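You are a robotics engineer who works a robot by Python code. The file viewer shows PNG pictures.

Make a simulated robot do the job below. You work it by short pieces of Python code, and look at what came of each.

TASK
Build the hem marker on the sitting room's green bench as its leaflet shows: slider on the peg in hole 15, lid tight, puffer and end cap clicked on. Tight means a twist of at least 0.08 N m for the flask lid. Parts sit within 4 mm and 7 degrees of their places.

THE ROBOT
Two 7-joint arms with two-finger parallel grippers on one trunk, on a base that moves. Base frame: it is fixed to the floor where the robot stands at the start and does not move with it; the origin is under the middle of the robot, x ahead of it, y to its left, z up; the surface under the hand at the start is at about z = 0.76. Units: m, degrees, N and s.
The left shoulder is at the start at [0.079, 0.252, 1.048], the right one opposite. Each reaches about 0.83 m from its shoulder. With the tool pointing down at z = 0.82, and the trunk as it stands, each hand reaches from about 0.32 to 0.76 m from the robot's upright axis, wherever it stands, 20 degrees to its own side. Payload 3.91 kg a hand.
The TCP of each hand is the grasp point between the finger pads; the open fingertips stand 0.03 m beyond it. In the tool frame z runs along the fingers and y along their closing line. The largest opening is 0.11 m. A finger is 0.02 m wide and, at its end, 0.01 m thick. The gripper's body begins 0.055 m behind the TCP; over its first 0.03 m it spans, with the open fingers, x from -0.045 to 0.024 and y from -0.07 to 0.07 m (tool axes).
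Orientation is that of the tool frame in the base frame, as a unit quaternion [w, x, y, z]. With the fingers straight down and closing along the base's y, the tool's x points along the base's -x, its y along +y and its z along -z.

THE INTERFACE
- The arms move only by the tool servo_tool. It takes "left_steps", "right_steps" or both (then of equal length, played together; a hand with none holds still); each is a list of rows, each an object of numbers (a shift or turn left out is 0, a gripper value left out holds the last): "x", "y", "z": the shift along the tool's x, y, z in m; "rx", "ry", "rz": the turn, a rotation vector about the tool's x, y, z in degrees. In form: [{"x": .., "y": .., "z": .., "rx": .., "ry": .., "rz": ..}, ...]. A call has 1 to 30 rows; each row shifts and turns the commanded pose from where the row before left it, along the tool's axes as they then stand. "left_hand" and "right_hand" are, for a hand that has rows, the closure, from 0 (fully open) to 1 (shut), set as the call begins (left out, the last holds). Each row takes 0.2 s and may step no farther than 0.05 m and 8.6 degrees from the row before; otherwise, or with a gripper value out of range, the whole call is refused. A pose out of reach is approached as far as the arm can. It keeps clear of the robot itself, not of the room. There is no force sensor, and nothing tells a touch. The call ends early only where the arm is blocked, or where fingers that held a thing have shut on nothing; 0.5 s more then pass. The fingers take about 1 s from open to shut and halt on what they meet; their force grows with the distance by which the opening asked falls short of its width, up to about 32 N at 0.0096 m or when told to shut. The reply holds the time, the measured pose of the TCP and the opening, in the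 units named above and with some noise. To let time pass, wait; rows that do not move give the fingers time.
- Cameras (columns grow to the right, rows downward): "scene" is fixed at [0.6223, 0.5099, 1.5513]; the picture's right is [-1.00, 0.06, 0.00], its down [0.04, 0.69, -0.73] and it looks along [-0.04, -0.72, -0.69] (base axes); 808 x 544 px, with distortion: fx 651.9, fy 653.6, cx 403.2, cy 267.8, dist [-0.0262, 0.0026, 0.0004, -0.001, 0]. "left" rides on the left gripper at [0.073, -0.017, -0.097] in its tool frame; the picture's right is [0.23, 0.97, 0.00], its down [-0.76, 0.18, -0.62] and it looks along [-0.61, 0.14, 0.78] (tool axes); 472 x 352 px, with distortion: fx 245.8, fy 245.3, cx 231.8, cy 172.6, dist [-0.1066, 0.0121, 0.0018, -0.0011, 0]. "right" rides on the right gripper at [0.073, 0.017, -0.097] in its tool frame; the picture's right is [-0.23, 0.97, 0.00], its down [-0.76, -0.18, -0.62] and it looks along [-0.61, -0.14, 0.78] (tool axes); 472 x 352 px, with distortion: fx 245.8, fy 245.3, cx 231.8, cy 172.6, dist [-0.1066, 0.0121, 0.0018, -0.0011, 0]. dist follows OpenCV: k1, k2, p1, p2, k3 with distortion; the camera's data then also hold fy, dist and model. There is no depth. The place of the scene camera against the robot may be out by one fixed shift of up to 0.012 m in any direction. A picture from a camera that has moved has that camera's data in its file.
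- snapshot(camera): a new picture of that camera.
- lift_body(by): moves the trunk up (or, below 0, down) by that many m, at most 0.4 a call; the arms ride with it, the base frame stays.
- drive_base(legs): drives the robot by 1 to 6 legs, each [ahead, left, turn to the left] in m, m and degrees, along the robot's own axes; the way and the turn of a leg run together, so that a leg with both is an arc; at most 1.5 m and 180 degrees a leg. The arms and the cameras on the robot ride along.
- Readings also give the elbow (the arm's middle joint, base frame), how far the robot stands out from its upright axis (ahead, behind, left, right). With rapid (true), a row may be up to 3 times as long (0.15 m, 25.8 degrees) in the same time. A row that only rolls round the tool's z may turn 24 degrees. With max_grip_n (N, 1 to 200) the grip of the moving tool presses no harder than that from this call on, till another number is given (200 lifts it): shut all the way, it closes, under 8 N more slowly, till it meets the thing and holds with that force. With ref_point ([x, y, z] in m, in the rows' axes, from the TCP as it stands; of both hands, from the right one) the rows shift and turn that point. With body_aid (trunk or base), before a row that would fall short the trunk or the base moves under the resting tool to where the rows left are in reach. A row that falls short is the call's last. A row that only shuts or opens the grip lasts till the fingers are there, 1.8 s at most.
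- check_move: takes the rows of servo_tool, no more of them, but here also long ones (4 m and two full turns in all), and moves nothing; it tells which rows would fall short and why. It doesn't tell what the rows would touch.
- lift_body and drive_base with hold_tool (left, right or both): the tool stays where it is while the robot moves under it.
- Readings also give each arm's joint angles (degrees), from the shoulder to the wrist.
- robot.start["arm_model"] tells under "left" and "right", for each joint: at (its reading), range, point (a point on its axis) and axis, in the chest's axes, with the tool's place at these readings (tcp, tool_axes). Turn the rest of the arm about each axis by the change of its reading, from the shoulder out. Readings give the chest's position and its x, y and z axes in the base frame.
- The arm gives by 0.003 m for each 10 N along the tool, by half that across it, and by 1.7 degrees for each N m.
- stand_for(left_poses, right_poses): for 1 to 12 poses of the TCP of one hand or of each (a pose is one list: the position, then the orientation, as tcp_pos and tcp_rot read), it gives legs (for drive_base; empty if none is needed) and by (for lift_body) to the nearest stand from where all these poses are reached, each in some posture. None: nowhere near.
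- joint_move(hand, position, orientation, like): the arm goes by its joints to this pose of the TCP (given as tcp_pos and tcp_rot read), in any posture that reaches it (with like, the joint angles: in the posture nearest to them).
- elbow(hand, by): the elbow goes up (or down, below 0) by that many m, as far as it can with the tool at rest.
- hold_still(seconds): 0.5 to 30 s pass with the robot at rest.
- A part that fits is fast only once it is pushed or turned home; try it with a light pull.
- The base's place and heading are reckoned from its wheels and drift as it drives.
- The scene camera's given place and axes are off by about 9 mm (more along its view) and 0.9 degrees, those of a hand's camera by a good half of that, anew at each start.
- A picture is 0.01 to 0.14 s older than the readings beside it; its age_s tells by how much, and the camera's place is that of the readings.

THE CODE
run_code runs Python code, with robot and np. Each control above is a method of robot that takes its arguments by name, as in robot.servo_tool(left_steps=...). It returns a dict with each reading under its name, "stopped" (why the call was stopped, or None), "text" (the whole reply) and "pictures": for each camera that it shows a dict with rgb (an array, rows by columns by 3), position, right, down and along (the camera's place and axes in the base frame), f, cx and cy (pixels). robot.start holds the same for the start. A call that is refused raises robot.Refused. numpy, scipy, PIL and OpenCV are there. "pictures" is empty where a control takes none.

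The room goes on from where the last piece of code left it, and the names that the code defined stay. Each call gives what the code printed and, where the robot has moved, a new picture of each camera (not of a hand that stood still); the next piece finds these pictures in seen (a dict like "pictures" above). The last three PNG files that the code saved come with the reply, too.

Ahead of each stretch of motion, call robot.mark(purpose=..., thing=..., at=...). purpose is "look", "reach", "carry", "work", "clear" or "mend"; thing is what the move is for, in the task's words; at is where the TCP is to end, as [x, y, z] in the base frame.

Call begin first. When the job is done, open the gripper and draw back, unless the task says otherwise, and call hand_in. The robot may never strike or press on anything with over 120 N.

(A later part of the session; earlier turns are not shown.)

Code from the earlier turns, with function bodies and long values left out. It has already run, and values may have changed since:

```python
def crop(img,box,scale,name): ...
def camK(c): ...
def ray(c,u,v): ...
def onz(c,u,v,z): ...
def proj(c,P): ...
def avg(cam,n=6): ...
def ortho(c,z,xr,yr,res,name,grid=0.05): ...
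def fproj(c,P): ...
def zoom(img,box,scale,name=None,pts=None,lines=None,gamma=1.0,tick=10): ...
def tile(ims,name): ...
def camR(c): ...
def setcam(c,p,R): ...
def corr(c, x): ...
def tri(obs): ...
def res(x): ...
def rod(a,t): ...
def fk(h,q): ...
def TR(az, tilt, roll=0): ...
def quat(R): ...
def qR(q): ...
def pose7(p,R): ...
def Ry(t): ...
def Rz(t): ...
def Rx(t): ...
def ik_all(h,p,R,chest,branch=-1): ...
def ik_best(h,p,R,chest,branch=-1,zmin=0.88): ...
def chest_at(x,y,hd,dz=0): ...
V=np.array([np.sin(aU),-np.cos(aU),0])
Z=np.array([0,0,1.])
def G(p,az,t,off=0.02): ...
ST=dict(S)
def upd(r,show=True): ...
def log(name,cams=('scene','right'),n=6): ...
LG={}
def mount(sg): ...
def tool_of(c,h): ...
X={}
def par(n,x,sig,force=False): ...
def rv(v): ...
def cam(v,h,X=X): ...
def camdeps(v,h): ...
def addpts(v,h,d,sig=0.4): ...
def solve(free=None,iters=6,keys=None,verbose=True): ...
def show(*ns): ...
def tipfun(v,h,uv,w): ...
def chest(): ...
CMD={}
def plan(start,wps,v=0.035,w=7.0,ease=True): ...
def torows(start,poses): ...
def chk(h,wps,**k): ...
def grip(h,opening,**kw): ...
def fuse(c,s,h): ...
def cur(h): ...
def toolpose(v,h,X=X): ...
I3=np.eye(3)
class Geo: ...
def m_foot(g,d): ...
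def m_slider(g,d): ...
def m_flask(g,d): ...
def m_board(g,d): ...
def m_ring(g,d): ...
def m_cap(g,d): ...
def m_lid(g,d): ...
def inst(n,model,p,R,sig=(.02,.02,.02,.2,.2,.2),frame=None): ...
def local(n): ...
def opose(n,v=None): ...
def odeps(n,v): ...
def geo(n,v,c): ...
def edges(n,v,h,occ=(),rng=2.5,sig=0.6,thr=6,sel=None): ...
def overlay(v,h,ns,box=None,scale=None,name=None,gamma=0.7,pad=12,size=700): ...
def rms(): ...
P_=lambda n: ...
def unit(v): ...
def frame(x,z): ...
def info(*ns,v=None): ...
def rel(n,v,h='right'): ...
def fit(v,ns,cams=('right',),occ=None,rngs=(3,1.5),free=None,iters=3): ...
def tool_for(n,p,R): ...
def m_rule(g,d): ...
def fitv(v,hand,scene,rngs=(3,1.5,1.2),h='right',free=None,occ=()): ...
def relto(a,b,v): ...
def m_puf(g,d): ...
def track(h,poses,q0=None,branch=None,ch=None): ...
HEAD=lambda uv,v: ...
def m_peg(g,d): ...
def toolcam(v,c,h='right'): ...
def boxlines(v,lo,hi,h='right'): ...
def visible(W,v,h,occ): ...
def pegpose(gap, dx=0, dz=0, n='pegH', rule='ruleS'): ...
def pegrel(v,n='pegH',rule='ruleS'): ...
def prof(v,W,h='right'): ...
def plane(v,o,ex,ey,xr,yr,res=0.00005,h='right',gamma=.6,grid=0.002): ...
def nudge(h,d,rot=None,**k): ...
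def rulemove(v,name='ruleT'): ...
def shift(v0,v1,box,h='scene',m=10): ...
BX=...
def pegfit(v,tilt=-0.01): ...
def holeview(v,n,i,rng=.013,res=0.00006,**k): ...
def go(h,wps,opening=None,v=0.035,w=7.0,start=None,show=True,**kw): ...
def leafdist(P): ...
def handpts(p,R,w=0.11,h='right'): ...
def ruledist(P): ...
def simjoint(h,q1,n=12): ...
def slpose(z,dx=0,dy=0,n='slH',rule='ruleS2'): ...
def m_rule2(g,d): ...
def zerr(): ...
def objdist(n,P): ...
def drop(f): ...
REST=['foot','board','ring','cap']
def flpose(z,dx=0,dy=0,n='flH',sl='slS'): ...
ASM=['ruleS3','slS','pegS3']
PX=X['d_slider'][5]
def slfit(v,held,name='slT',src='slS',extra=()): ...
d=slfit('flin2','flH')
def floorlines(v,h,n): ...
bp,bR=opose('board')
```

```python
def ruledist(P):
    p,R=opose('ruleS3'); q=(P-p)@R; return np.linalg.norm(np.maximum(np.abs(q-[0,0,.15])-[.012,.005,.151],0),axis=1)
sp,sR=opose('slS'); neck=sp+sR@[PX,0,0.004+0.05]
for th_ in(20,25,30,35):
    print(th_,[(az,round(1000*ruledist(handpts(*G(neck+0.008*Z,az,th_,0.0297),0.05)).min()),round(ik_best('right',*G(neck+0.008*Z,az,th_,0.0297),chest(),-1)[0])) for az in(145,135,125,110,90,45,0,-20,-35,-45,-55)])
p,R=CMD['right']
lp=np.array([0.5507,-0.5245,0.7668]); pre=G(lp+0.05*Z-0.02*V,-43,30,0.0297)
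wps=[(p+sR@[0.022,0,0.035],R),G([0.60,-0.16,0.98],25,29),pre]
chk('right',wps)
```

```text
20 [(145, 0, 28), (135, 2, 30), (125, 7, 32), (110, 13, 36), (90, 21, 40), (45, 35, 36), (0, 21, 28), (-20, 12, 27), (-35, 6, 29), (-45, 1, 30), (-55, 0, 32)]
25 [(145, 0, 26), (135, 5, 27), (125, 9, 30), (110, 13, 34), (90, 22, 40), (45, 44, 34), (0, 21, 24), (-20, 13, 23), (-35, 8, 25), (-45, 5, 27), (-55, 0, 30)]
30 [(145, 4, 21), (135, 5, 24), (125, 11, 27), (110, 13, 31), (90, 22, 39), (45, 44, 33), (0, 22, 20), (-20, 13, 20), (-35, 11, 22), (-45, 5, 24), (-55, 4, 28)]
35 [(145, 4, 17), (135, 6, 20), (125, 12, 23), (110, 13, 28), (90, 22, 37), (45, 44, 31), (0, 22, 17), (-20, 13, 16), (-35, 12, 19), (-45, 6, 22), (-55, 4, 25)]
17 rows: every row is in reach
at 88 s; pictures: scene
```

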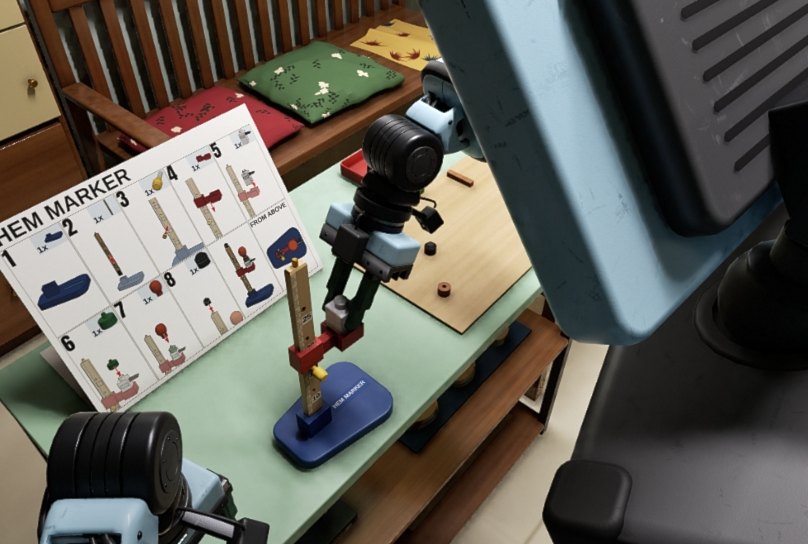

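```python
robot.mark(purpose='clear',thing='flask',at=list(map(float,wps[0][0])))
nudge('right',0.0025*Z,show=False); grip('right',0.056)
pre=G(lp+0.05*Z-0.02*V,-43,28,0.0297)
robot.mark(purpose='reach',thing='flask lid',at=list(map(float,G(lp+0.006*Z,-43,28,0.0297)[0])))
go('right',wps[:2]+[pre]); e=log('lidpre',n=10)
par('d_lid',[.0147,.014,.0035,.023],[.001,.002,.001,.003],True); inst('lid','lid',lp,I3,sig=(.005,.005,.0005,.02,.02,1e-4)); drop(lambda k:k[1] in('lid','slT'))
fitv('lidpre',['board','lid'],[],rngs=(3.5,2,1.2))
edges('lid','pegpre','scene',rng=1,sig=1); edges('lid','slapp','right',rng=1,sig=1); solve(iters=2)
info('lid'); show('d_lid','v_lidpreright'); print(bR.T@(opose('lid')[0]-opose('board')[0]))
inst('ruleS4','rule2',*opose('ruleS3'),sig=(.0003,.0005,.0003,.02,.02,.02)); inst('slS4','slider',*local('slS'),sig=(.0003,.0003,.0003,.02,.02,.02),frame='ruleS4')
inst('flS','flask',[PX,0,0.004],I3,sig=(.0004,.0004,.002,.01,.01,.02),frame='slS4'); inst('pegS4','peg',*local('pegS3'),sig=(.001,.002,.002,.08,1e-3,.05),frame='ruleS4')
ASM=['ruleS4','slS4','flS','pegS4']
fitv('lidpre',[],ASM,rngs=(2.5,1.5,1.2),free=['o_'+n for n in ASM])
relto('ruleS4','foot',None); relto('slS4','foot',None); relto('flS','slS4',None); print(local('pegS4')[0])
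tile([overlay('lidpre','scene',ASM,box=(280,285,385,390),size=700),overlay('lidpre','right',['lid','board'],pad=20,size=700)],'a.png')
```

```text
err mm [ 0.28 -0.18  0.47] deg [ 0.06 -0.12 -0.21]
{'time': 89.1, 'left_tcp_pos': [0.8076, 0.2757, 0.9476], 'left_grip_width': 0.1101, 'left_joint angles': [95.3, 44.8, -65.4, 111.0, 79.7, -104.0, 61.7], 'right_tcp_pos': [0.6656, -0.0397, 0.9715], 'right_grip_width': 0.056, 'right_joint angles': [134.2, 44.4, -114.9, 111.4, 104.4, -45.6, -14.2]}
{'time': 93.0, 'left_tcp_pos': [0.8074, 0.2756, 0.9477], 'left_grip_width': 0.1101, 'left_joint angles': [95.4, 44.8, -65.4, 111.0, 79.7, -104.1, 61.8], 'right_tcp_pos': [0.5254, -0.498, 0.8429], 'right_grip_width': 0.056, 'right_joint angles': [118.3, 64.2, -120.7, 66.7, 92.6, -37.5, 20.3]}
  err mm [-1.11  2.85  0.4 ] deg [-0.14  0.02  0.13]
lid [ 550.8 -525.3  767. ] yaw 0.00 z [-0.0067  0.0044  1.    ] y [ 0.      1.     -0.0044]
d_lid [15.  14.2  3.8 23.3] +- [0.1 0.3 0.1 0.3]
v_lidpreright [-0.1 -0.2  0.1 -0.2  0.2  0.1] +- [0.4 0.4 0.4 1.4 1.4 1.4]
[0.2373 0.2894 0.0004]
ruleS4 in foot [ -0.33   0.17 -33.23] deg [0.1  1.   0.37]
slS4 in foot [ 1.88  0.12 99.56] deg [0.85 1.9  0.03]
flS in slS4 [59.74  0.03  4.44] deg [-0.3   0.09  0.36]
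[ 0.0002 -0.0301  0.1269]
at 93 s; pictures: scene, right, a.png
```

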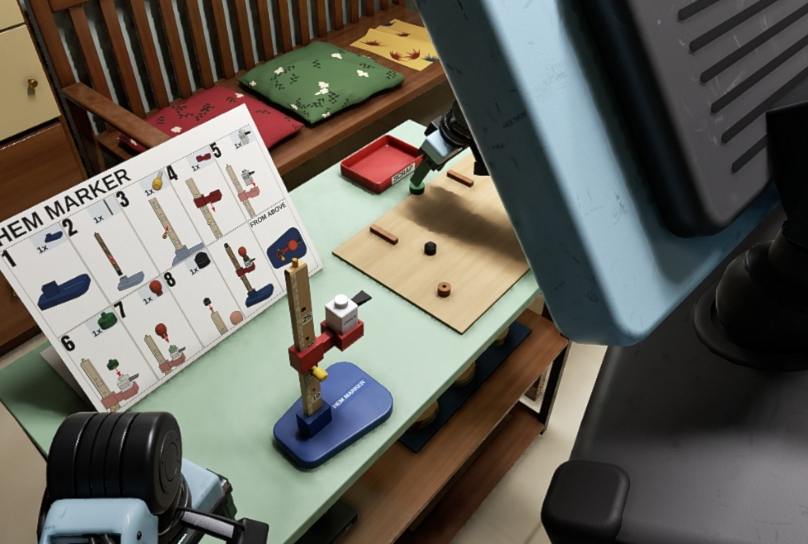

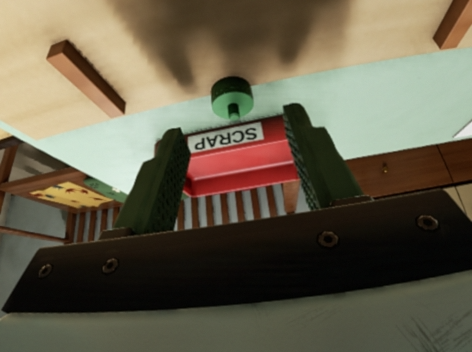

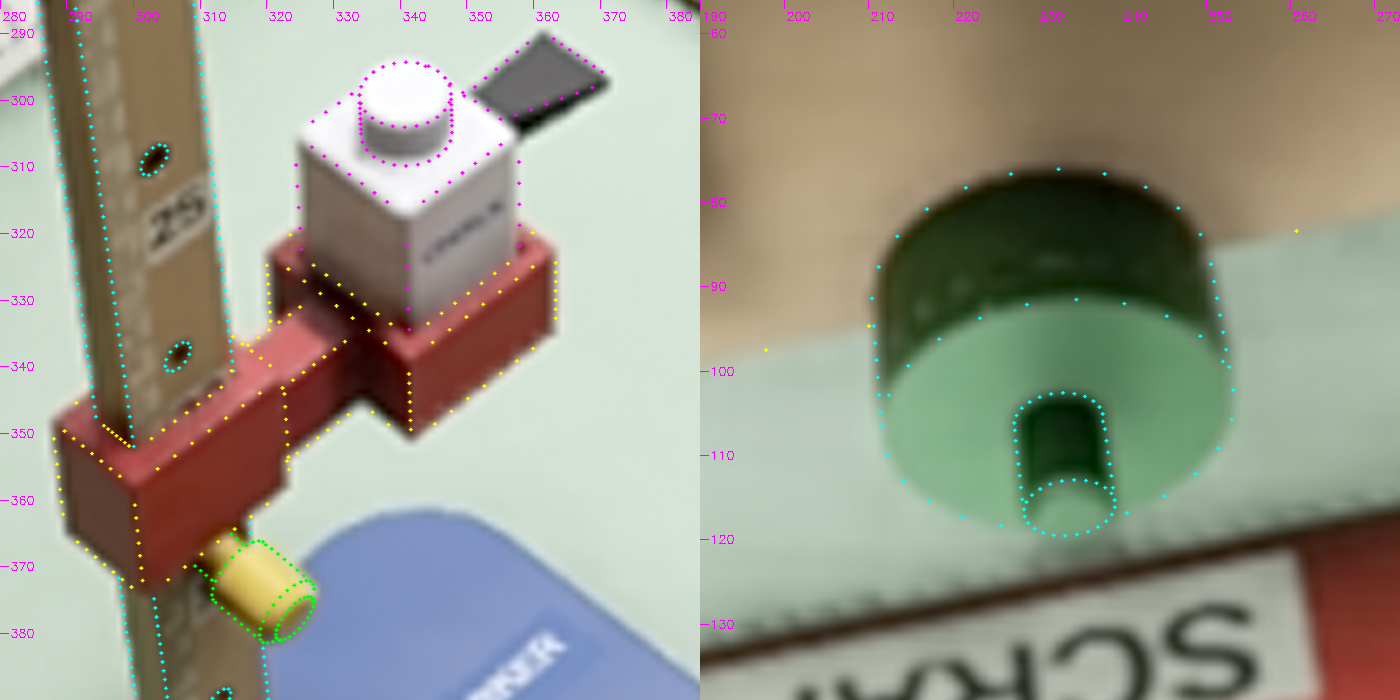

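```python
lp=opose('lid')[0]; fw=np.array([np.cos(np.radians(-43)),np.sin(np.radians(-43)),0])
gl=G(lp+0.0066*Z+0.002*fw,-43,28,0.0297)
go('right',[(gl[0]+0.018*Z-0.003*fw,gl[1]),gl],start=toolpose('lidpre','right'),v=0.016); e=log('lidgrasp',('right',),n=8)
fitv('lidgrasp',['board','lid'],[],rngs=(3,2,1.2))
info('lid'); show('d_lid','v_lidgraspright'); p,R=rel('lid','lidgrasp'); print(p+0.01*R[:,2],R[:,2])
tp,tR=toolpose('lidgrasp','right'); print('corner above lid bottom',(tp+tR@[0.0096,0,0.0297]-opose('lid')[0])[2])
overlay('lidgrasp','right',['lid','board'],pad=40,size=800,name='a.png');
```

```text
{'time': 94.3, 'left_tcp_pos': [0.8075, 0.2756, 0.9476], 'left_grip_width': 0.1101, 'left_joint angles': [95.4, 44.8, -65.4, 111.0, 79.7, -104.1, 61.8], 'right_tcp_pos': [0.5439, -0.5183, 0.8002], 'right_grip_width': 0.056, 'right_joint angles': [107.3, 55.9, -115.2, 50.6, 102.7, -34.6, 9.6]}
  err mm [ 0.83 -2.14 -0.65] deg [-0.07  0.19 -0.33]
lid [ 550.9 -525.2  767.1] yaw 0.00 z [-0.0088  0.0102  0.9999] y [ 0.      0.9999 -0.0102]
d_lid [15.  14.3  3.8 23.6] +- [0.1 0.2 0.1 0.2]
v_lidgraspright [-0.1  0.1 -0.4 -0.1  0.2  0.2] +- [0.3 0.4 0.3 1.4 1.4 1.4]
[0.0015 0.0012 0.0237] [-0.4562 -0.002  -0.8899]
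corner above lid bottom 0.0009069059880509878
at 94 s; pictures: scene, right, a.png
```

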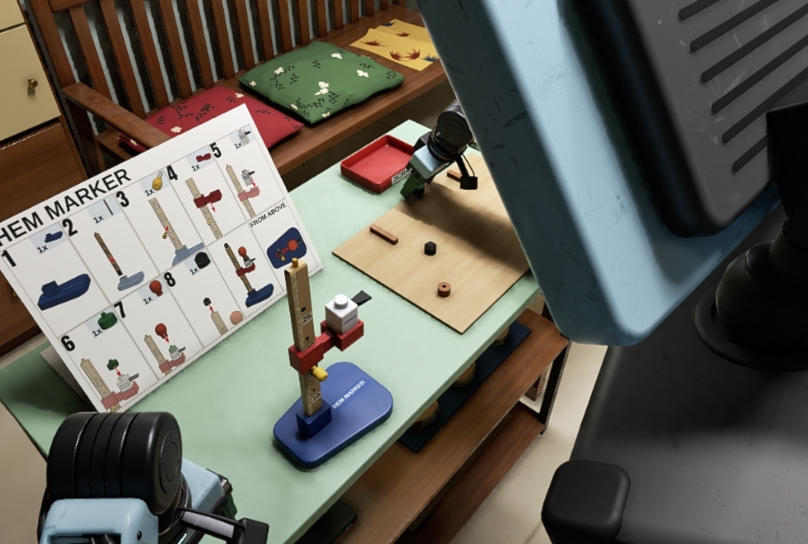

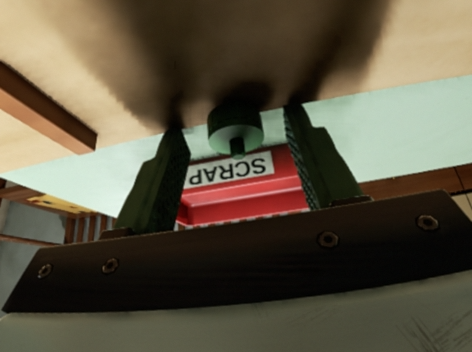

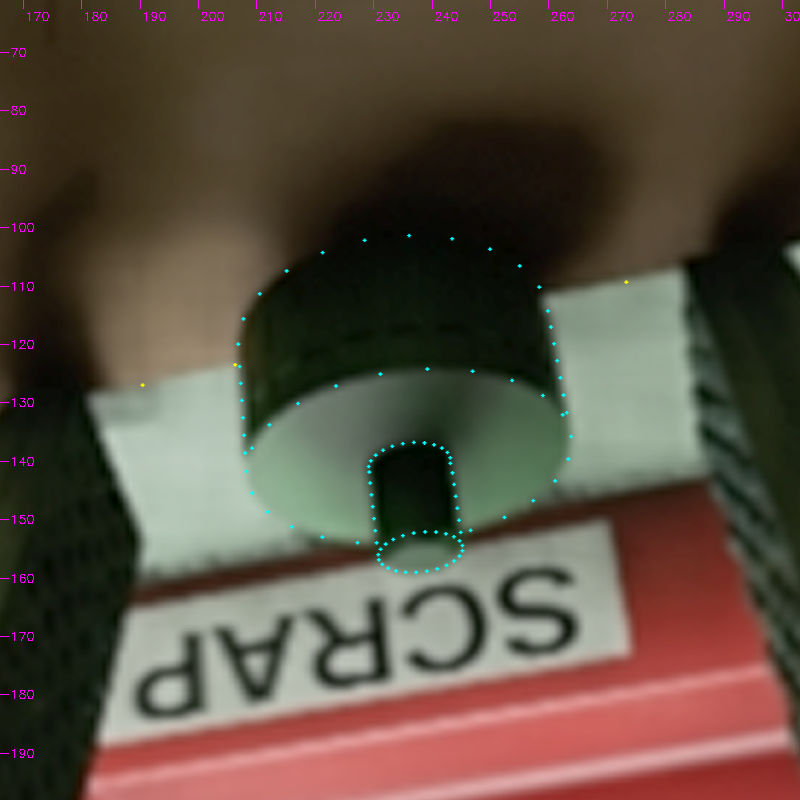

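```python
grip('right',0,max_grip_n=12); assert 0.027<ST['right_grip_width']<0.032
p,R=rel('lid','lidgrasp'); p[1]=0; z=R[:,2].copy(); z[1]=0
inst('lidH','lid',p,frame(np.array([1.,0,0]),z),sig=(.0008,.0004,.0008,.004,.02,.004),frame='right')
NT=X['d_flask'][1]+X['d_flask'][3]
def lidpose(z,a,dx=0,dy=0,n='lidH',fl='flS'):
    # z: lid's lower rim above the neck's top; a: turn of the hand from the nozzle side, anticlockwise
    p,R=opose(fl); return tool_for(n,p+R@[dx,dy,NT+z],R@Rz(np.radians(a)))
robot.mark(purpose='carry',thing='flask lid onto the neck',at=list(map(float,lidpose(-0.006,76)[0])))
p,R=CMD['right']; wps=[(p+0.05*Z,R),G([0.585,-0.30,0.95],40,28,0.03),lidpose(0.035,62,0.075,0.015),lidpose(0.02,76,0.018)]
ps=plan((p,R),wps,w=8); print(len(ps),[round(min(f(handpts(q,Q,0.03)) for q,Q in ps),3) for f in(lambda H:ruledist(H).min(),lambda H:leafdist(H).min(),lambda H:objdist('flS',H))])
chk('right',wps+[lidpose(-0.006,76),lidpose(-0.006,0),lidpose(-0.006,-76)])
go('right',wps,w=8); e=log('lidapp',n=10)
fitv('lidapp',REST+ASM+['lidH'],ASM+['lidH'],rngs=(3,1.5,1.2))
relto('lidH','flS','lidapp'); show('o_lidH','v_lidappright','d_lid','d_flask'); relto('flS','foot',None)
tile([overlay('lidapp','scene',ASM+['lidH'],box=(300,245,390,345),size=700),overlay('lidapp','right',ASM+['lidH'],box=(150,10,300,180),size=800)],'a.png')
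```

```text
{'time': 97.0, 'left_tcp_pos': [0.8075, 0.2756, 0.9476], 'left_grip_width': 0.1101, 'left_joint angles': [95.4, 44.8, -65.4, 111.0, 79.7, -104.1, 61.8], 'right_tcp_pos': [0.544, -0.5182, 0.8003], 'right_grip_width': 0.0286, 'right_joint angles': [107.3, 55.9, -115.2, 50.6, 102.7, -34.5, 9.6]}
24 [np.float64(0.025), np.float64(0.184), np.float64(0.021)]
49 rows: every row is in reach
{'time': 102.3, 'left_tcp_pos': [0.8075, 0.2755, 0.9476], 'left_grip_width': 0.1101, 'left_joint angles': [95.2, 44.8, -65.5, 110.9, 79.6, -103.9, 61.7], 'right_tcp_pos': [0.6638, -0.0568, 1.0278], 'right_grip_width': 0.0286, 'right_joint angles': [124.9, 32.0, -95.6, 81.8, 124.6, -93.4, -101.0]}
  err mm [ 1.12 -2.87  1.34] deg [ 0.09 -0.25 -0.02]
lidH in flS [19.29  4.54 80.85] deg [ 0.87 -0.07 76.71]
o_lidH [ 0.6 -0.1 -0.5  0.1  6.  -0.1] +- [0.2 0.1 0.3 3.8 8.8 3.9]
v_lidappright [ 0.6 -0.3 -0.2 -1.  -0.1 -0.1] +- [0.2 0.3 0.3 1.3 0.9 1.3]
d_lid [15.  14.4  3.8 23.5] +- [0.1 0.2 0.1 0.2]
d_flask [28.8 49.9  8.2 10.  44.7 18.8 37.8  7.5 43.2] +- [0.1 0.1 0.  0.1 0.1 0.2 0.2 0.2 0.3]
flS in foot [ 61.82  -0.14 102.31] deg [ 0.39  1.64 -0.34]
at 102 s; pictures: scene, right, a.png
```

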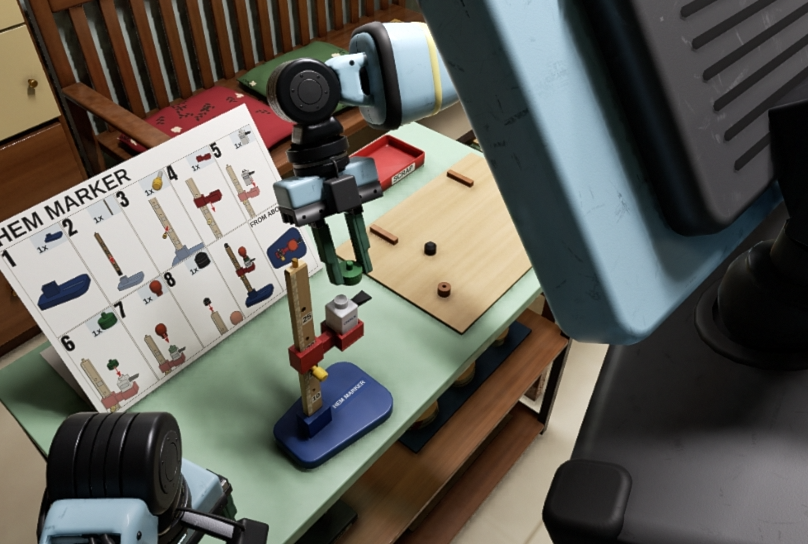

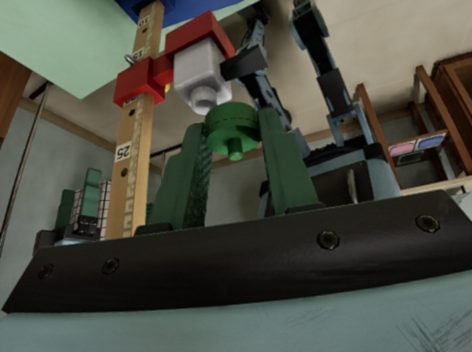

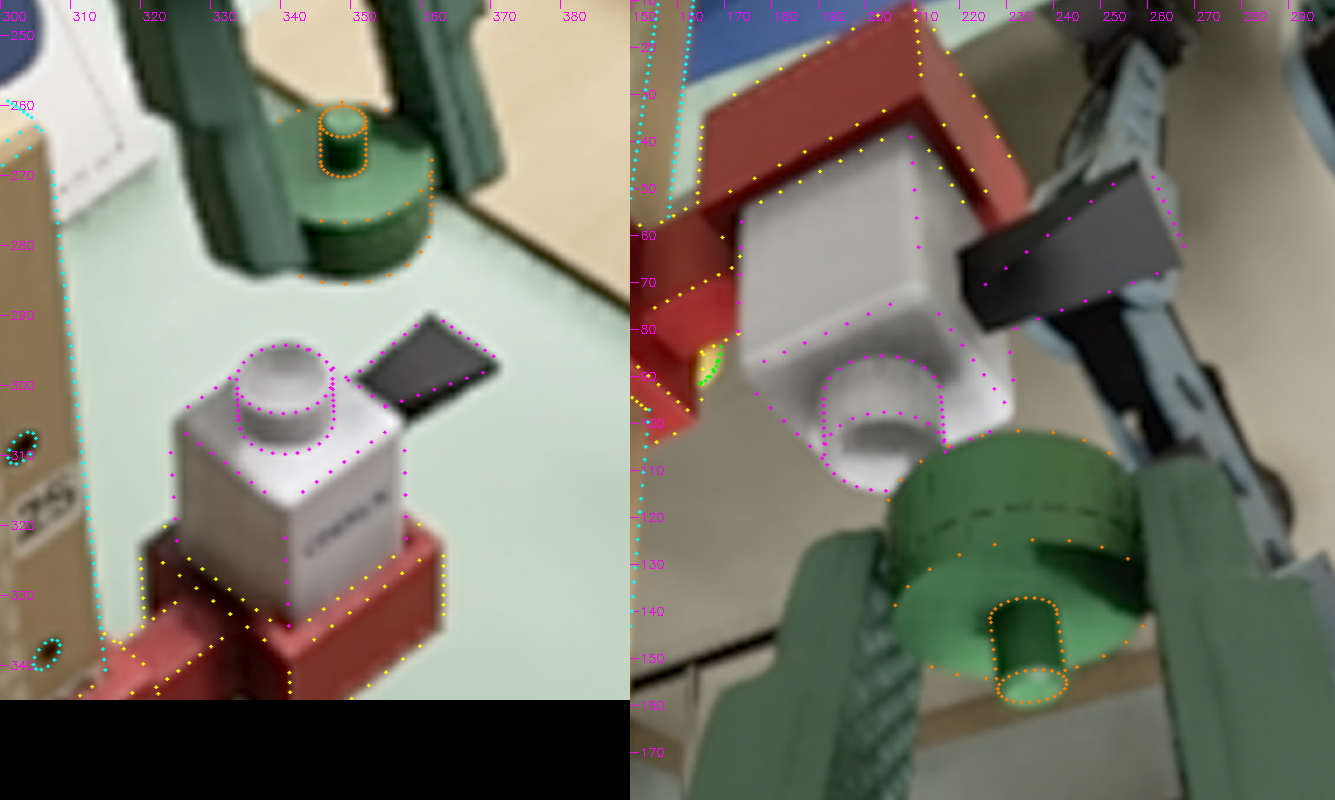

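```python
NT=X['d_flask'][1]+X['d_flask'][3]
go('right',[lidpose(0.009,76,0.002),lidpose(0.0025,76)],start=toolpose('lidapp','right'),v=0.010); e=log('lidover',n=10)
fitv('lidover',REST+ASM+['lidH'],ASM+['lidH'],rngs=(2.5,1.5,1.2),free=['v_lidoverright'])
relto('lidH','flS','lidover'); print(NT)
tile([overlay('lidover','scene',ASM+['lidH'],box=(300,255,380,335),size=700),overlay('lidover','right',ASM+['lidH'],box=(170,40,300,180),size=700)],'a.png')
```

```text
{'time': 103.5, 'left_tcp_pos': [0.8076, 0.2757, 0.9476], 'left_grip_width': 0.1101, 'left_joint angles': [95.2, 44.8, -65.5, 110.9, 79.6, -103.9, 61.7], 'right_tcp_pos': [0.6771, -0.039, 1.0084], 'right_grip_width': 0.0286, 'right_joint angles': [122.6, 28.9, -95.6, 80.1, 123.6, -91.8, -99.7]}
  err mm [ 0.93  1.11 -1.22] deg [-0.01  0.03  0.14]
lidH in flS [-0.79  0.69 61.71] deg [ 0.06 -0.07 76.15]
0.05992696555447818
at 103 s; pictures: scene, right, a.png
```

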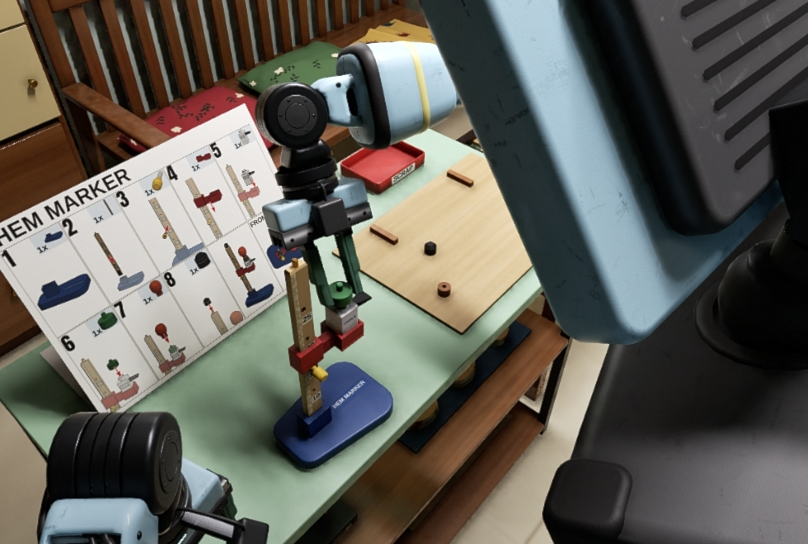

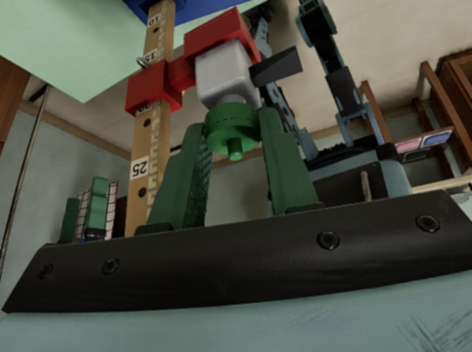

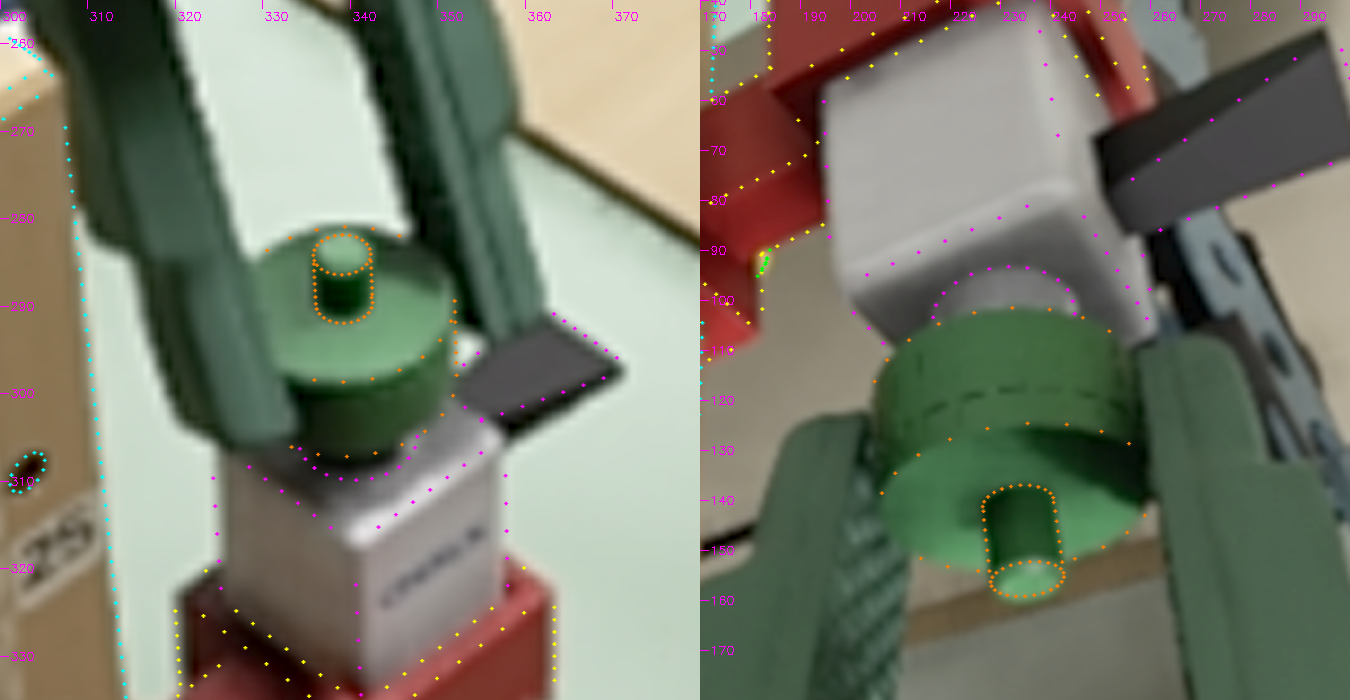

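```python
go('right',[lidpose(0.0012,76),lidpose(-0.005,76)],start=toolpose('lidover','right'),v=0.0015,show=False); e=log('lid1',n=8)
def lidfit(v,held='lidH',guess=None,pic=True):
    drop(lambda k:k[1] in('slT','flT','lidT','ruleT'))
    inst('ruleT','rule2',*opose('ruleS4'),sig=(.0003,.0005,.0003,.02,.02,.03))
    inst('slT','slider',*opose('slS4'),sig=(.002,.003,.001,.03,.03,.06)); inst('flT','flask',*local('flS'),sig=(.0005,.0005,.002,.02,.02,.04),frame='slT')
    if held: inst('lidT','lid',*local(held),sig=(.001,.0002,.001,.003,.04,.003),frame='right')
    else: inst('lidT','lid',[0,0,NT+guess],I3,sig=(.0005,.0005,.003,.02,.02,1e-4),frame='flT')
    ns=['ruleT','slT','flT','lidT']
    fitv(v,REST+ns,ns,rngs=(4,3,2,1.2),occ=['pegS4'],free=['v_'+v+'right']+['o_'+n for n in ns])
    relto('slT','foot',None); relto('flT','slT',None)
    p,R=opose('lidT',v); q,Q=opose('flT'); d=Q.T@(p-q); print('lid on flask xy',np.round(d[:2]*1000,2),'rim above shoulder %.2f'%((d[2]-X['d_flask'][1])*1000),'tilt',np.round(np.degrees((Q.T@R[:,2])[:2]),2),'in hand',np.round(X['o_lidT']*1000,1))
    if pic: tile([overlay(v,'scene',ns,box=(295,265,385,360),size=700),overlay(v,'right',ns,box=(165,30,305,180),size=700)],'a.png')
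    return d
lidfit('lid1');
```

```text
err mm [-0.31  1.51  2.22] deg [ 0.04  0.44 -0.34]
slT in foot [ 1.81 -0.36 99.52] deg [ 1.28  2.48 -0.02]
flT in slT [59.87  0.11  5.28] deg [-1.17 -0.58 -2.  ]
lid on flask xy [-0.54 -0.64] rim above shoulder 7.24 tilt [-0.61 -0.38] in hand [ 0.4  0.1 -0.6  0.   5.4 -0. ]
at 105 s; pictures: scene, right, a.png
```

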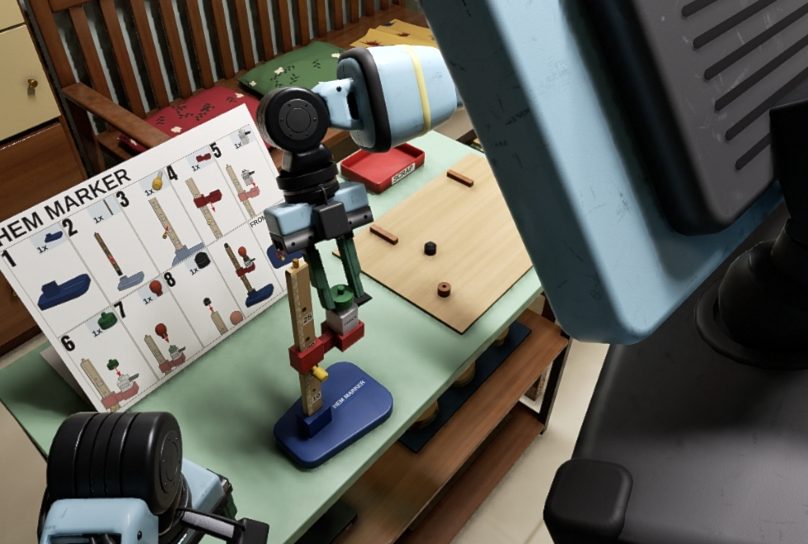

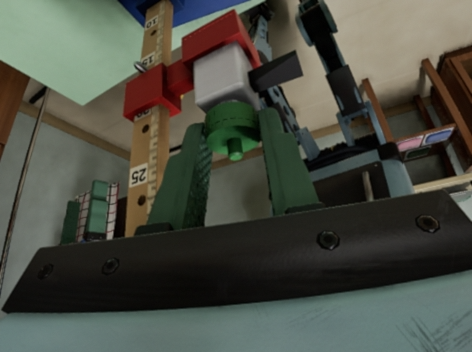

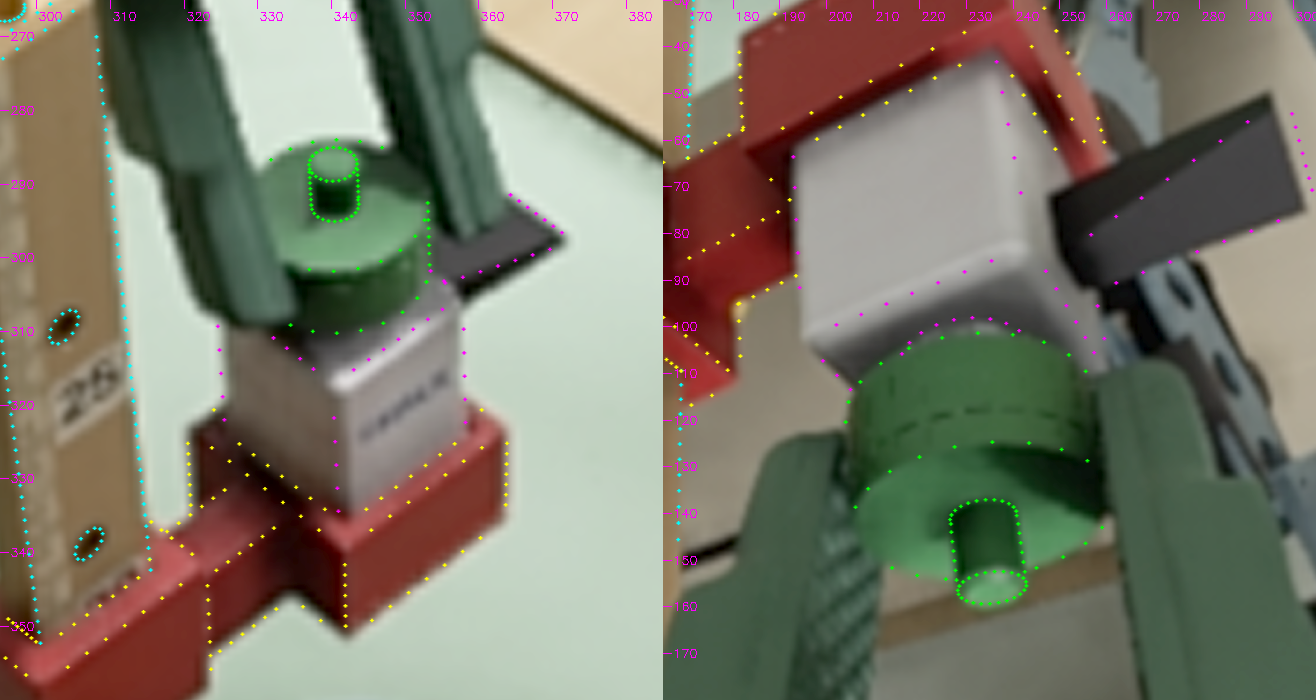

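```python
def sweep(a0,a1,z0,z1,n='lidH',w=7.5,opening=None,**k):
    m=max(2,int(abs(a1-a0)/4)); t=np.linspace(0,1,m+1)[1:]
    return go('right',[lidpose(z0+(z1-z0)*s,a0+(a1-a0)*s,n=n,**k) for s in t],w=w,opening=opening,show=False)
robot.mark(purpose='work',thing='screw the flask lid clockwise',at=list(map(float,lidpose(-0.006,-76)[0])))
sweep(76,-76,-0.005,-0.0056); print(ST['right_grip_width'],ST['right_joint angles']); e=log('lid2',n=8)
lidfit('lid2'); print([shift('lidpre','lid2',BX[k]) for k in('footL','sock')])
```

```text
err mm [0.7  1.69 1.8 ] deg [-0.06  0.01 -0.55]
0.0284 [141.6, 31.2, -114.2, 121.0, 74.3, -69.4, 95.9]
slT in foot [ 0.84 -0.24 99.43] deg [ 0.72  1.79 -0.66]
flT in slT [59.31 -0.33  4.4 ] deg [-0.4   0.51  0.61]
lid on flask xy [-0.29  0.56] rim above shoulder 6.18 tilt [-0.66 -0.36] in hand [-0.  -0.1  0.2 -0.3 -4.2  0.2]
[array([ 0.06, -0.04,  1.  ]), array([0.92, 1.49, 0.78])]
at 110 s; pictures: scene, right, a.png
```

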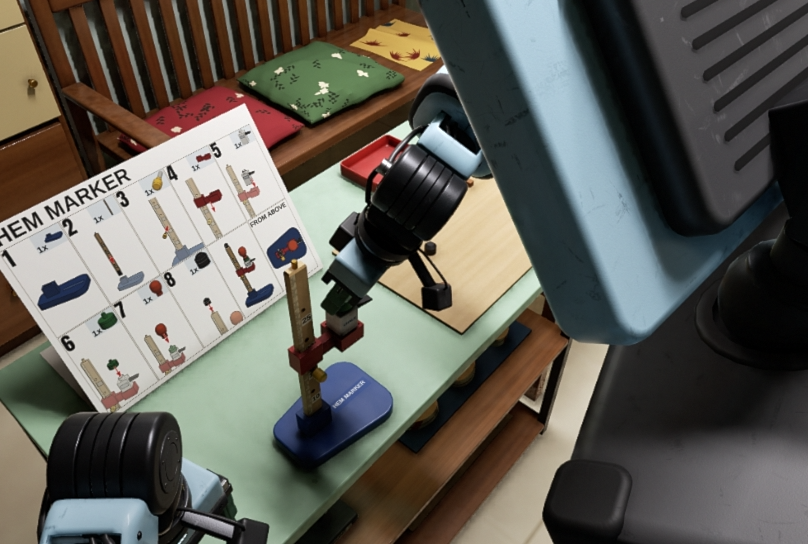

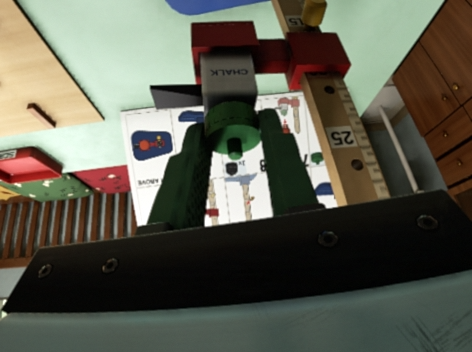

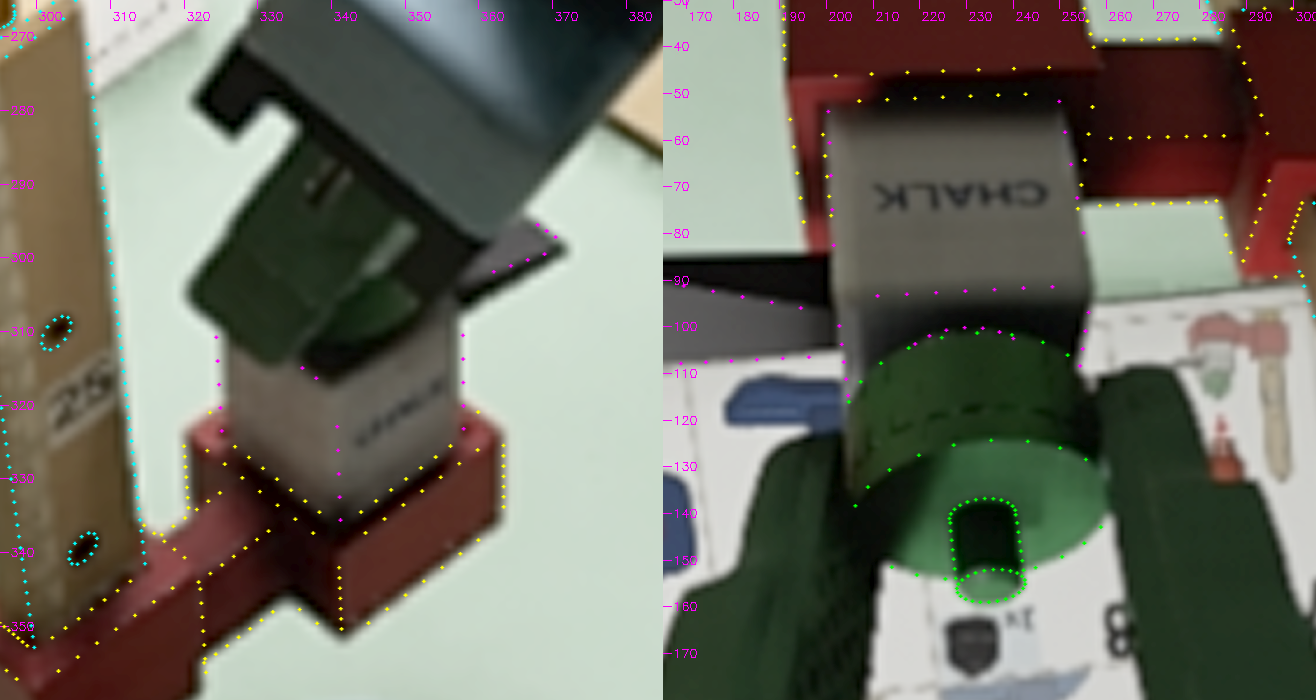

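```python
def back(z,name,guess):
    robot.mark(purpose='work',thing='wind the open hand back on the flask lid',at=list(map(float,lidpose(z,76)[0])))
    grip('right',0.043); sweep(-76,76,z,z,w=8.4); log(name,n=6); return lidfit(name,None,guess)
def stroke(z0,z1,name,a0=76,a1=-76,N=10,close=True):
    robot.mark(purpose='work',thing='screw the flask lid clockwise',at=list(map(float,lidpose(z1,a1)[0])))
    if close: grip('right',0,max_grip_n=N); assert 0.027<ST['right_grip_width']<0.032
    sweep(a0,a1,z0,z1); log(name,n=6); d=lidfit(name); print('foot',shift('lidpre',name,BX['footL']),ST['right_grip_width']); return d
back(-0.005,'lid3',-0.0038)
stroke(-0.005,-0.0066,'lid4');
```

```text
{'time': 110.8, 'left_tcp_pos': [0.8075, 0.2757, 0.9477], 'left_grip_width': 0.1101, 'left_joint angles': [95.2, 44.8, -65.4, 111.0, 79.6, -104.0, 61.7], 'right_tcp_pos': [0.6645, -0.026, 1.0019], 'right_grip_width': 0.0426, 'right_joint angles': [141.4, 31.1, -114.1, 120.8, 74.6, -69.5, 95.6]}
  err mm [ 0.35 -0.15  0.29] deg [ 0.38  0.42 -0.49]
slT in foot [ 1.87 -0.37 99.45] deg [ 1.11  2.05 -0.17]
flT in slT [59.88  0.11  4.77] deg [-0.54 -0.01 -2.52]
lid on flask xy [-0.05 -0.05] rim above shoulder 6.36 tilt [0.01 0.53] in hand [-0.  -0.1  0.1 -9.2  0.2 -0. ]
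{'time': 116.6, 'left_tcp_pos': [0.8075, 0.2756, 0.9476], 'left_grip_width': 0.1101, 'left_joint angles': [95.2, 44.8, -65.5, 110.9, 79.6, -104.0, 61.7], 'right_tcp_pos': [0.6767, -0.0401, 1.0044], 'right_grip_width': 0.0289, 'right_joint angles': [123.5, 28.8, -98.0, 79.8, 125.2, -90.5, -100.7]}
  err mm [0.38 0.4  1.5 ] deg [-0.03 -0.05 -0.34]
slT in foot [ 1.3   1.14 99.49] deg [ 0.32  2.05 -0.54]
flT in slT [59.58 -0.58  4.2 ] deg [ 0.21 -0.03  1.46]
lid on flask xy [0.06 0.98] rim above shoulder 5.38 tilt [-0.48  0.3 ] in hand [-1.  -0.   0.4 -0.3  4.   0.2]
foot [ 0.08 -0.07  1.  ] 0.0288
at 121 s; pictures: scene, a.png
```

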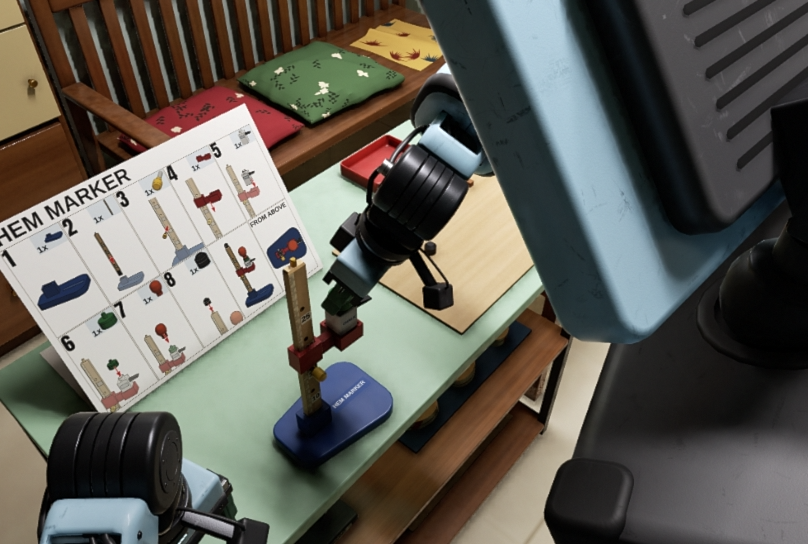

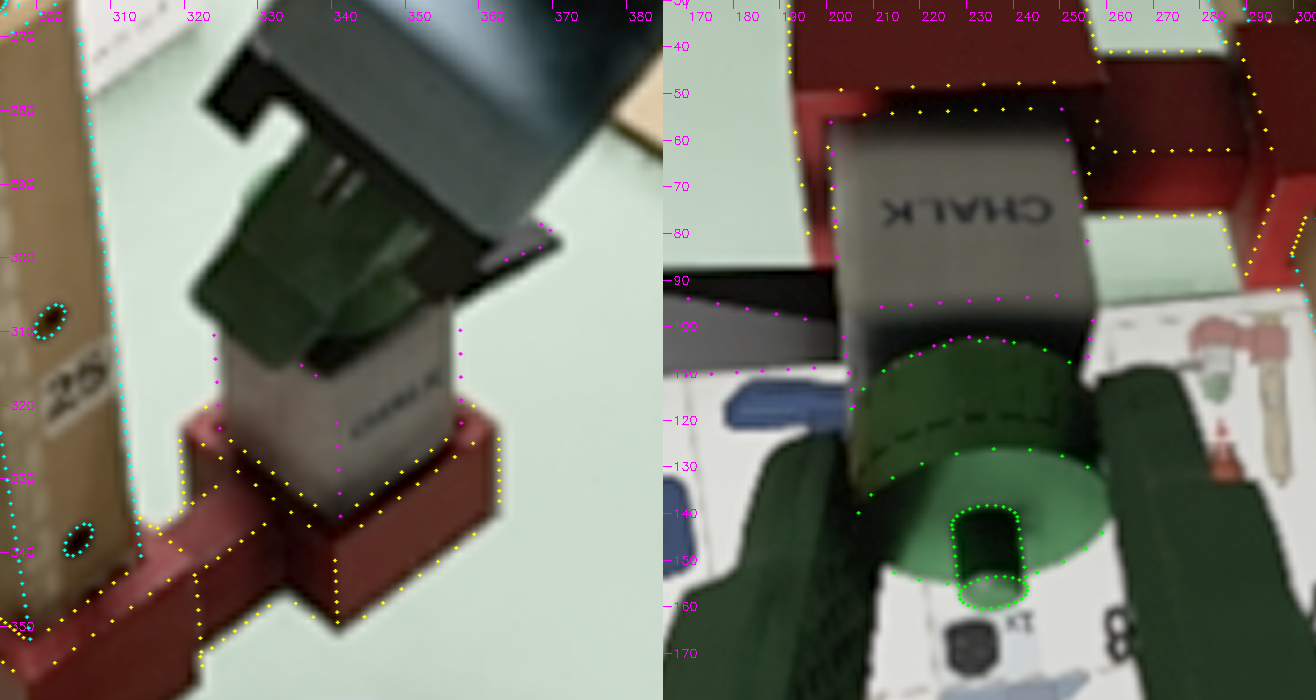

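```python
back(-0.0063,'lid5',-0.0049)
stroke(-0.0063,-0.0078,'lid6');
```

```text
{'time': 122.0, 'left_tcp_pos': [0.8074, 0.2756, 0.9477], 'left_grip_width': 0.1101, 'left_joint angles': [95.0, 44.8, -65.5, 110.9, 79.5, -103.8, 61.6], 'right_tcp_pos': [0.6657, -0.0275, 1.0006], 'right_grip_width': 0.0429, 'right_joint angles': [143.0, 30.4, -116.5, 120.6, 75.0, -67.4, 95.9]}
  err mm [ 2.24 -1.03  1.38] deg [0.2  0.52 0.15]
slT in foot [ 1.85  0.87 99.61] deg [ 0.76  2.08 -0.11]
flT in slT [59.49 -0.76  5.12] deg [ 0.25 -0.67  0.24]
lid on flask xy [0.72 1.24] rim above shoulder 4.80 tilt [0.9  1.44] in hand [  0.7   1.2  -0.3 -25.1  15.6   0. ]
{'time': 127.8, 'left_tcp_pos': [0.8075, 0.2756, 0.9476], 'left_grip_width': 0.1101, 'left_joint angles': [95.2, 44.8, -65.5, 110.9, 79.6, -104.0, 61.7], 'right_tcp_pos': [0.6795, -0.0409, 1.0021], 'right_grip_width': 0.0289, 'right_joint angles': [123.9, 28.5, -98.8, 79.3, 125.5, -90.3, -100.9]}
  err mm [ 1.49 -1.06  1.51] deg [-0.2   0.02 -0.24]
slT in foot [ 1.55  2.21 99.38] deg [ 0.18  1.77 -0.24]
flT in slT [59.57 -0.43  3.92] deg [ 0.31 -0.12  1.94]
lid on flask xy [0.24 1.2 ] rim above shoulder 4.25 tilt [-0.22  0.61] in hand [-0.5 -0.   0.7 -0.5 10.2  0.2]
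foot [ 0.09 -0.05  1.  ] 0.0289
at 133 s; pictures: scene, a.png
```

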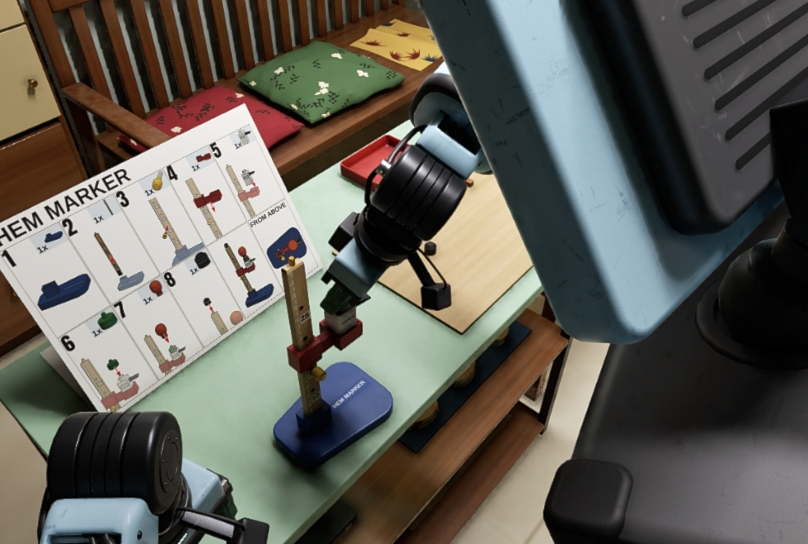

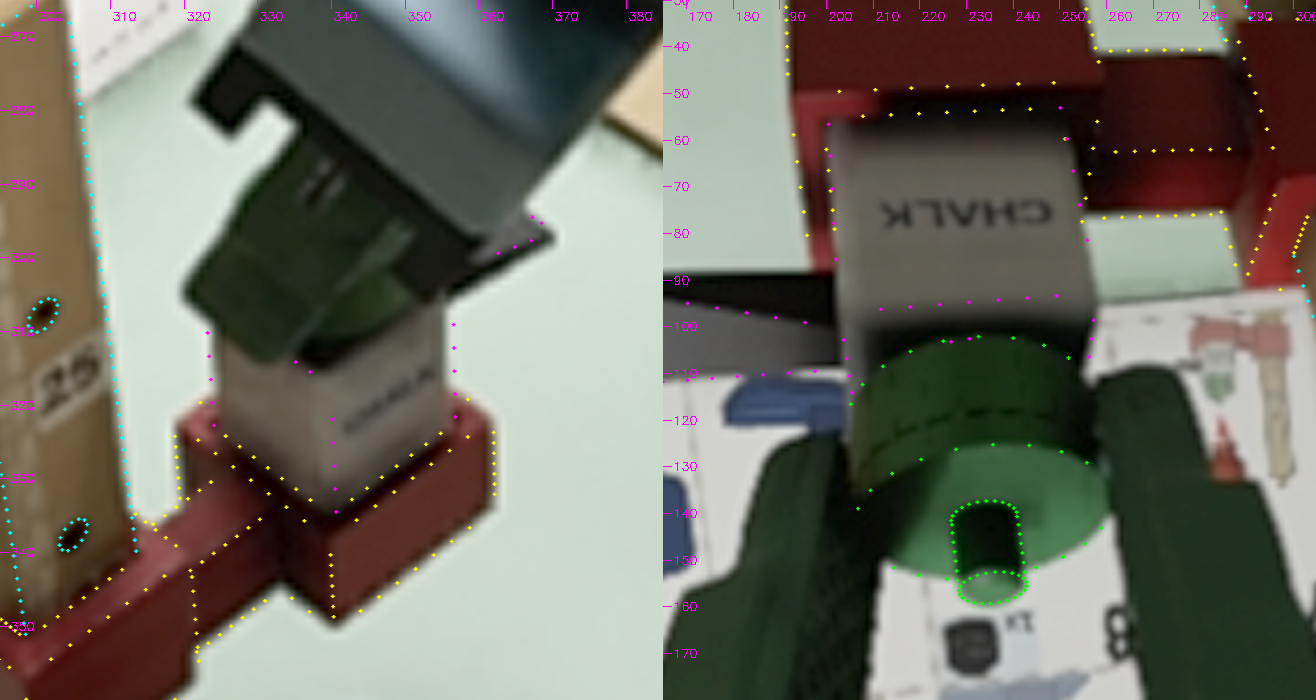

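```python
CMD['right']=toolpose('lid6','right')
back(-0.0054,'lid7',-0.0061)
stroke(-0.0054,-0.0068,'lid8');
```

```text
{'time': 133.2, 'left_tcp_pos': [0.8076, 0.2757, 0.9476], 'left_grip_width': 0.1101, 'left_joint angles': [95.1, 44.8, -65.5, 110.9, 79.6, -103.9, 61.7], 'right_tcp_pos': [0.6657, -0.0284, 0.9999], 'right_grip_width': 0.0427, 'right_joint angles': [144.9, 29.7, -118.9, 120.9, 75.0, -65.3, 97.0]}
  err mm [ 0.7  -0.38 -0.22] deg [0.   0.41 0.21]
slT in foot [ 1.83  1.45 99.67] deg [0.58 2.08 0.02]
flT in slT [59.5  -0.63  5.19] deg [ 0.33 -0.57  0.1 ]
lid on flask xy [0.79 1.22] rim above shoulder 3.50 tilt [0.68 1.62] in hand [  0.8   1.2  -0.4 -28.4  11.8   0. ]
{'time': 139.0, 'left_tcp_pos': [0.8075, 0.2757, 0.9476], 'left_grip_width': 0.1101, 'left_joint angles': [95.1, 44.8, -65.5, 110.9, 79.5, -103.9, 61.7], 'right_tcp_pos': [0.6772, -0.0404, 1.0018], 'right_grip_width': 0.0293, 'right_joint angles': [124.7, 28.5, -100.3, 79.6, 126.2, -89.5, -101.8]}
  err mm [ 0.77 -1.52  0.74] deg [0.23 0.18 0.25]
slT in foot [ 2.09  1.12 99.36] deg [ 0.82  1.74 -0.35]
flT in slT [59.53 -0.34  4.14] deg [-0.26  0.21  0.88]
lid on flask xy [-0.08  0.8 ] rim above shoulder 2.75 tilt [-0.18 -0.08] in hand [ 0.6 -0.   1.3 -0.3 -9.7  0.2]
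foot [ 0.07 -0.05  1.  ] 0.029
at 144 s; pictures: scene, a.png
```

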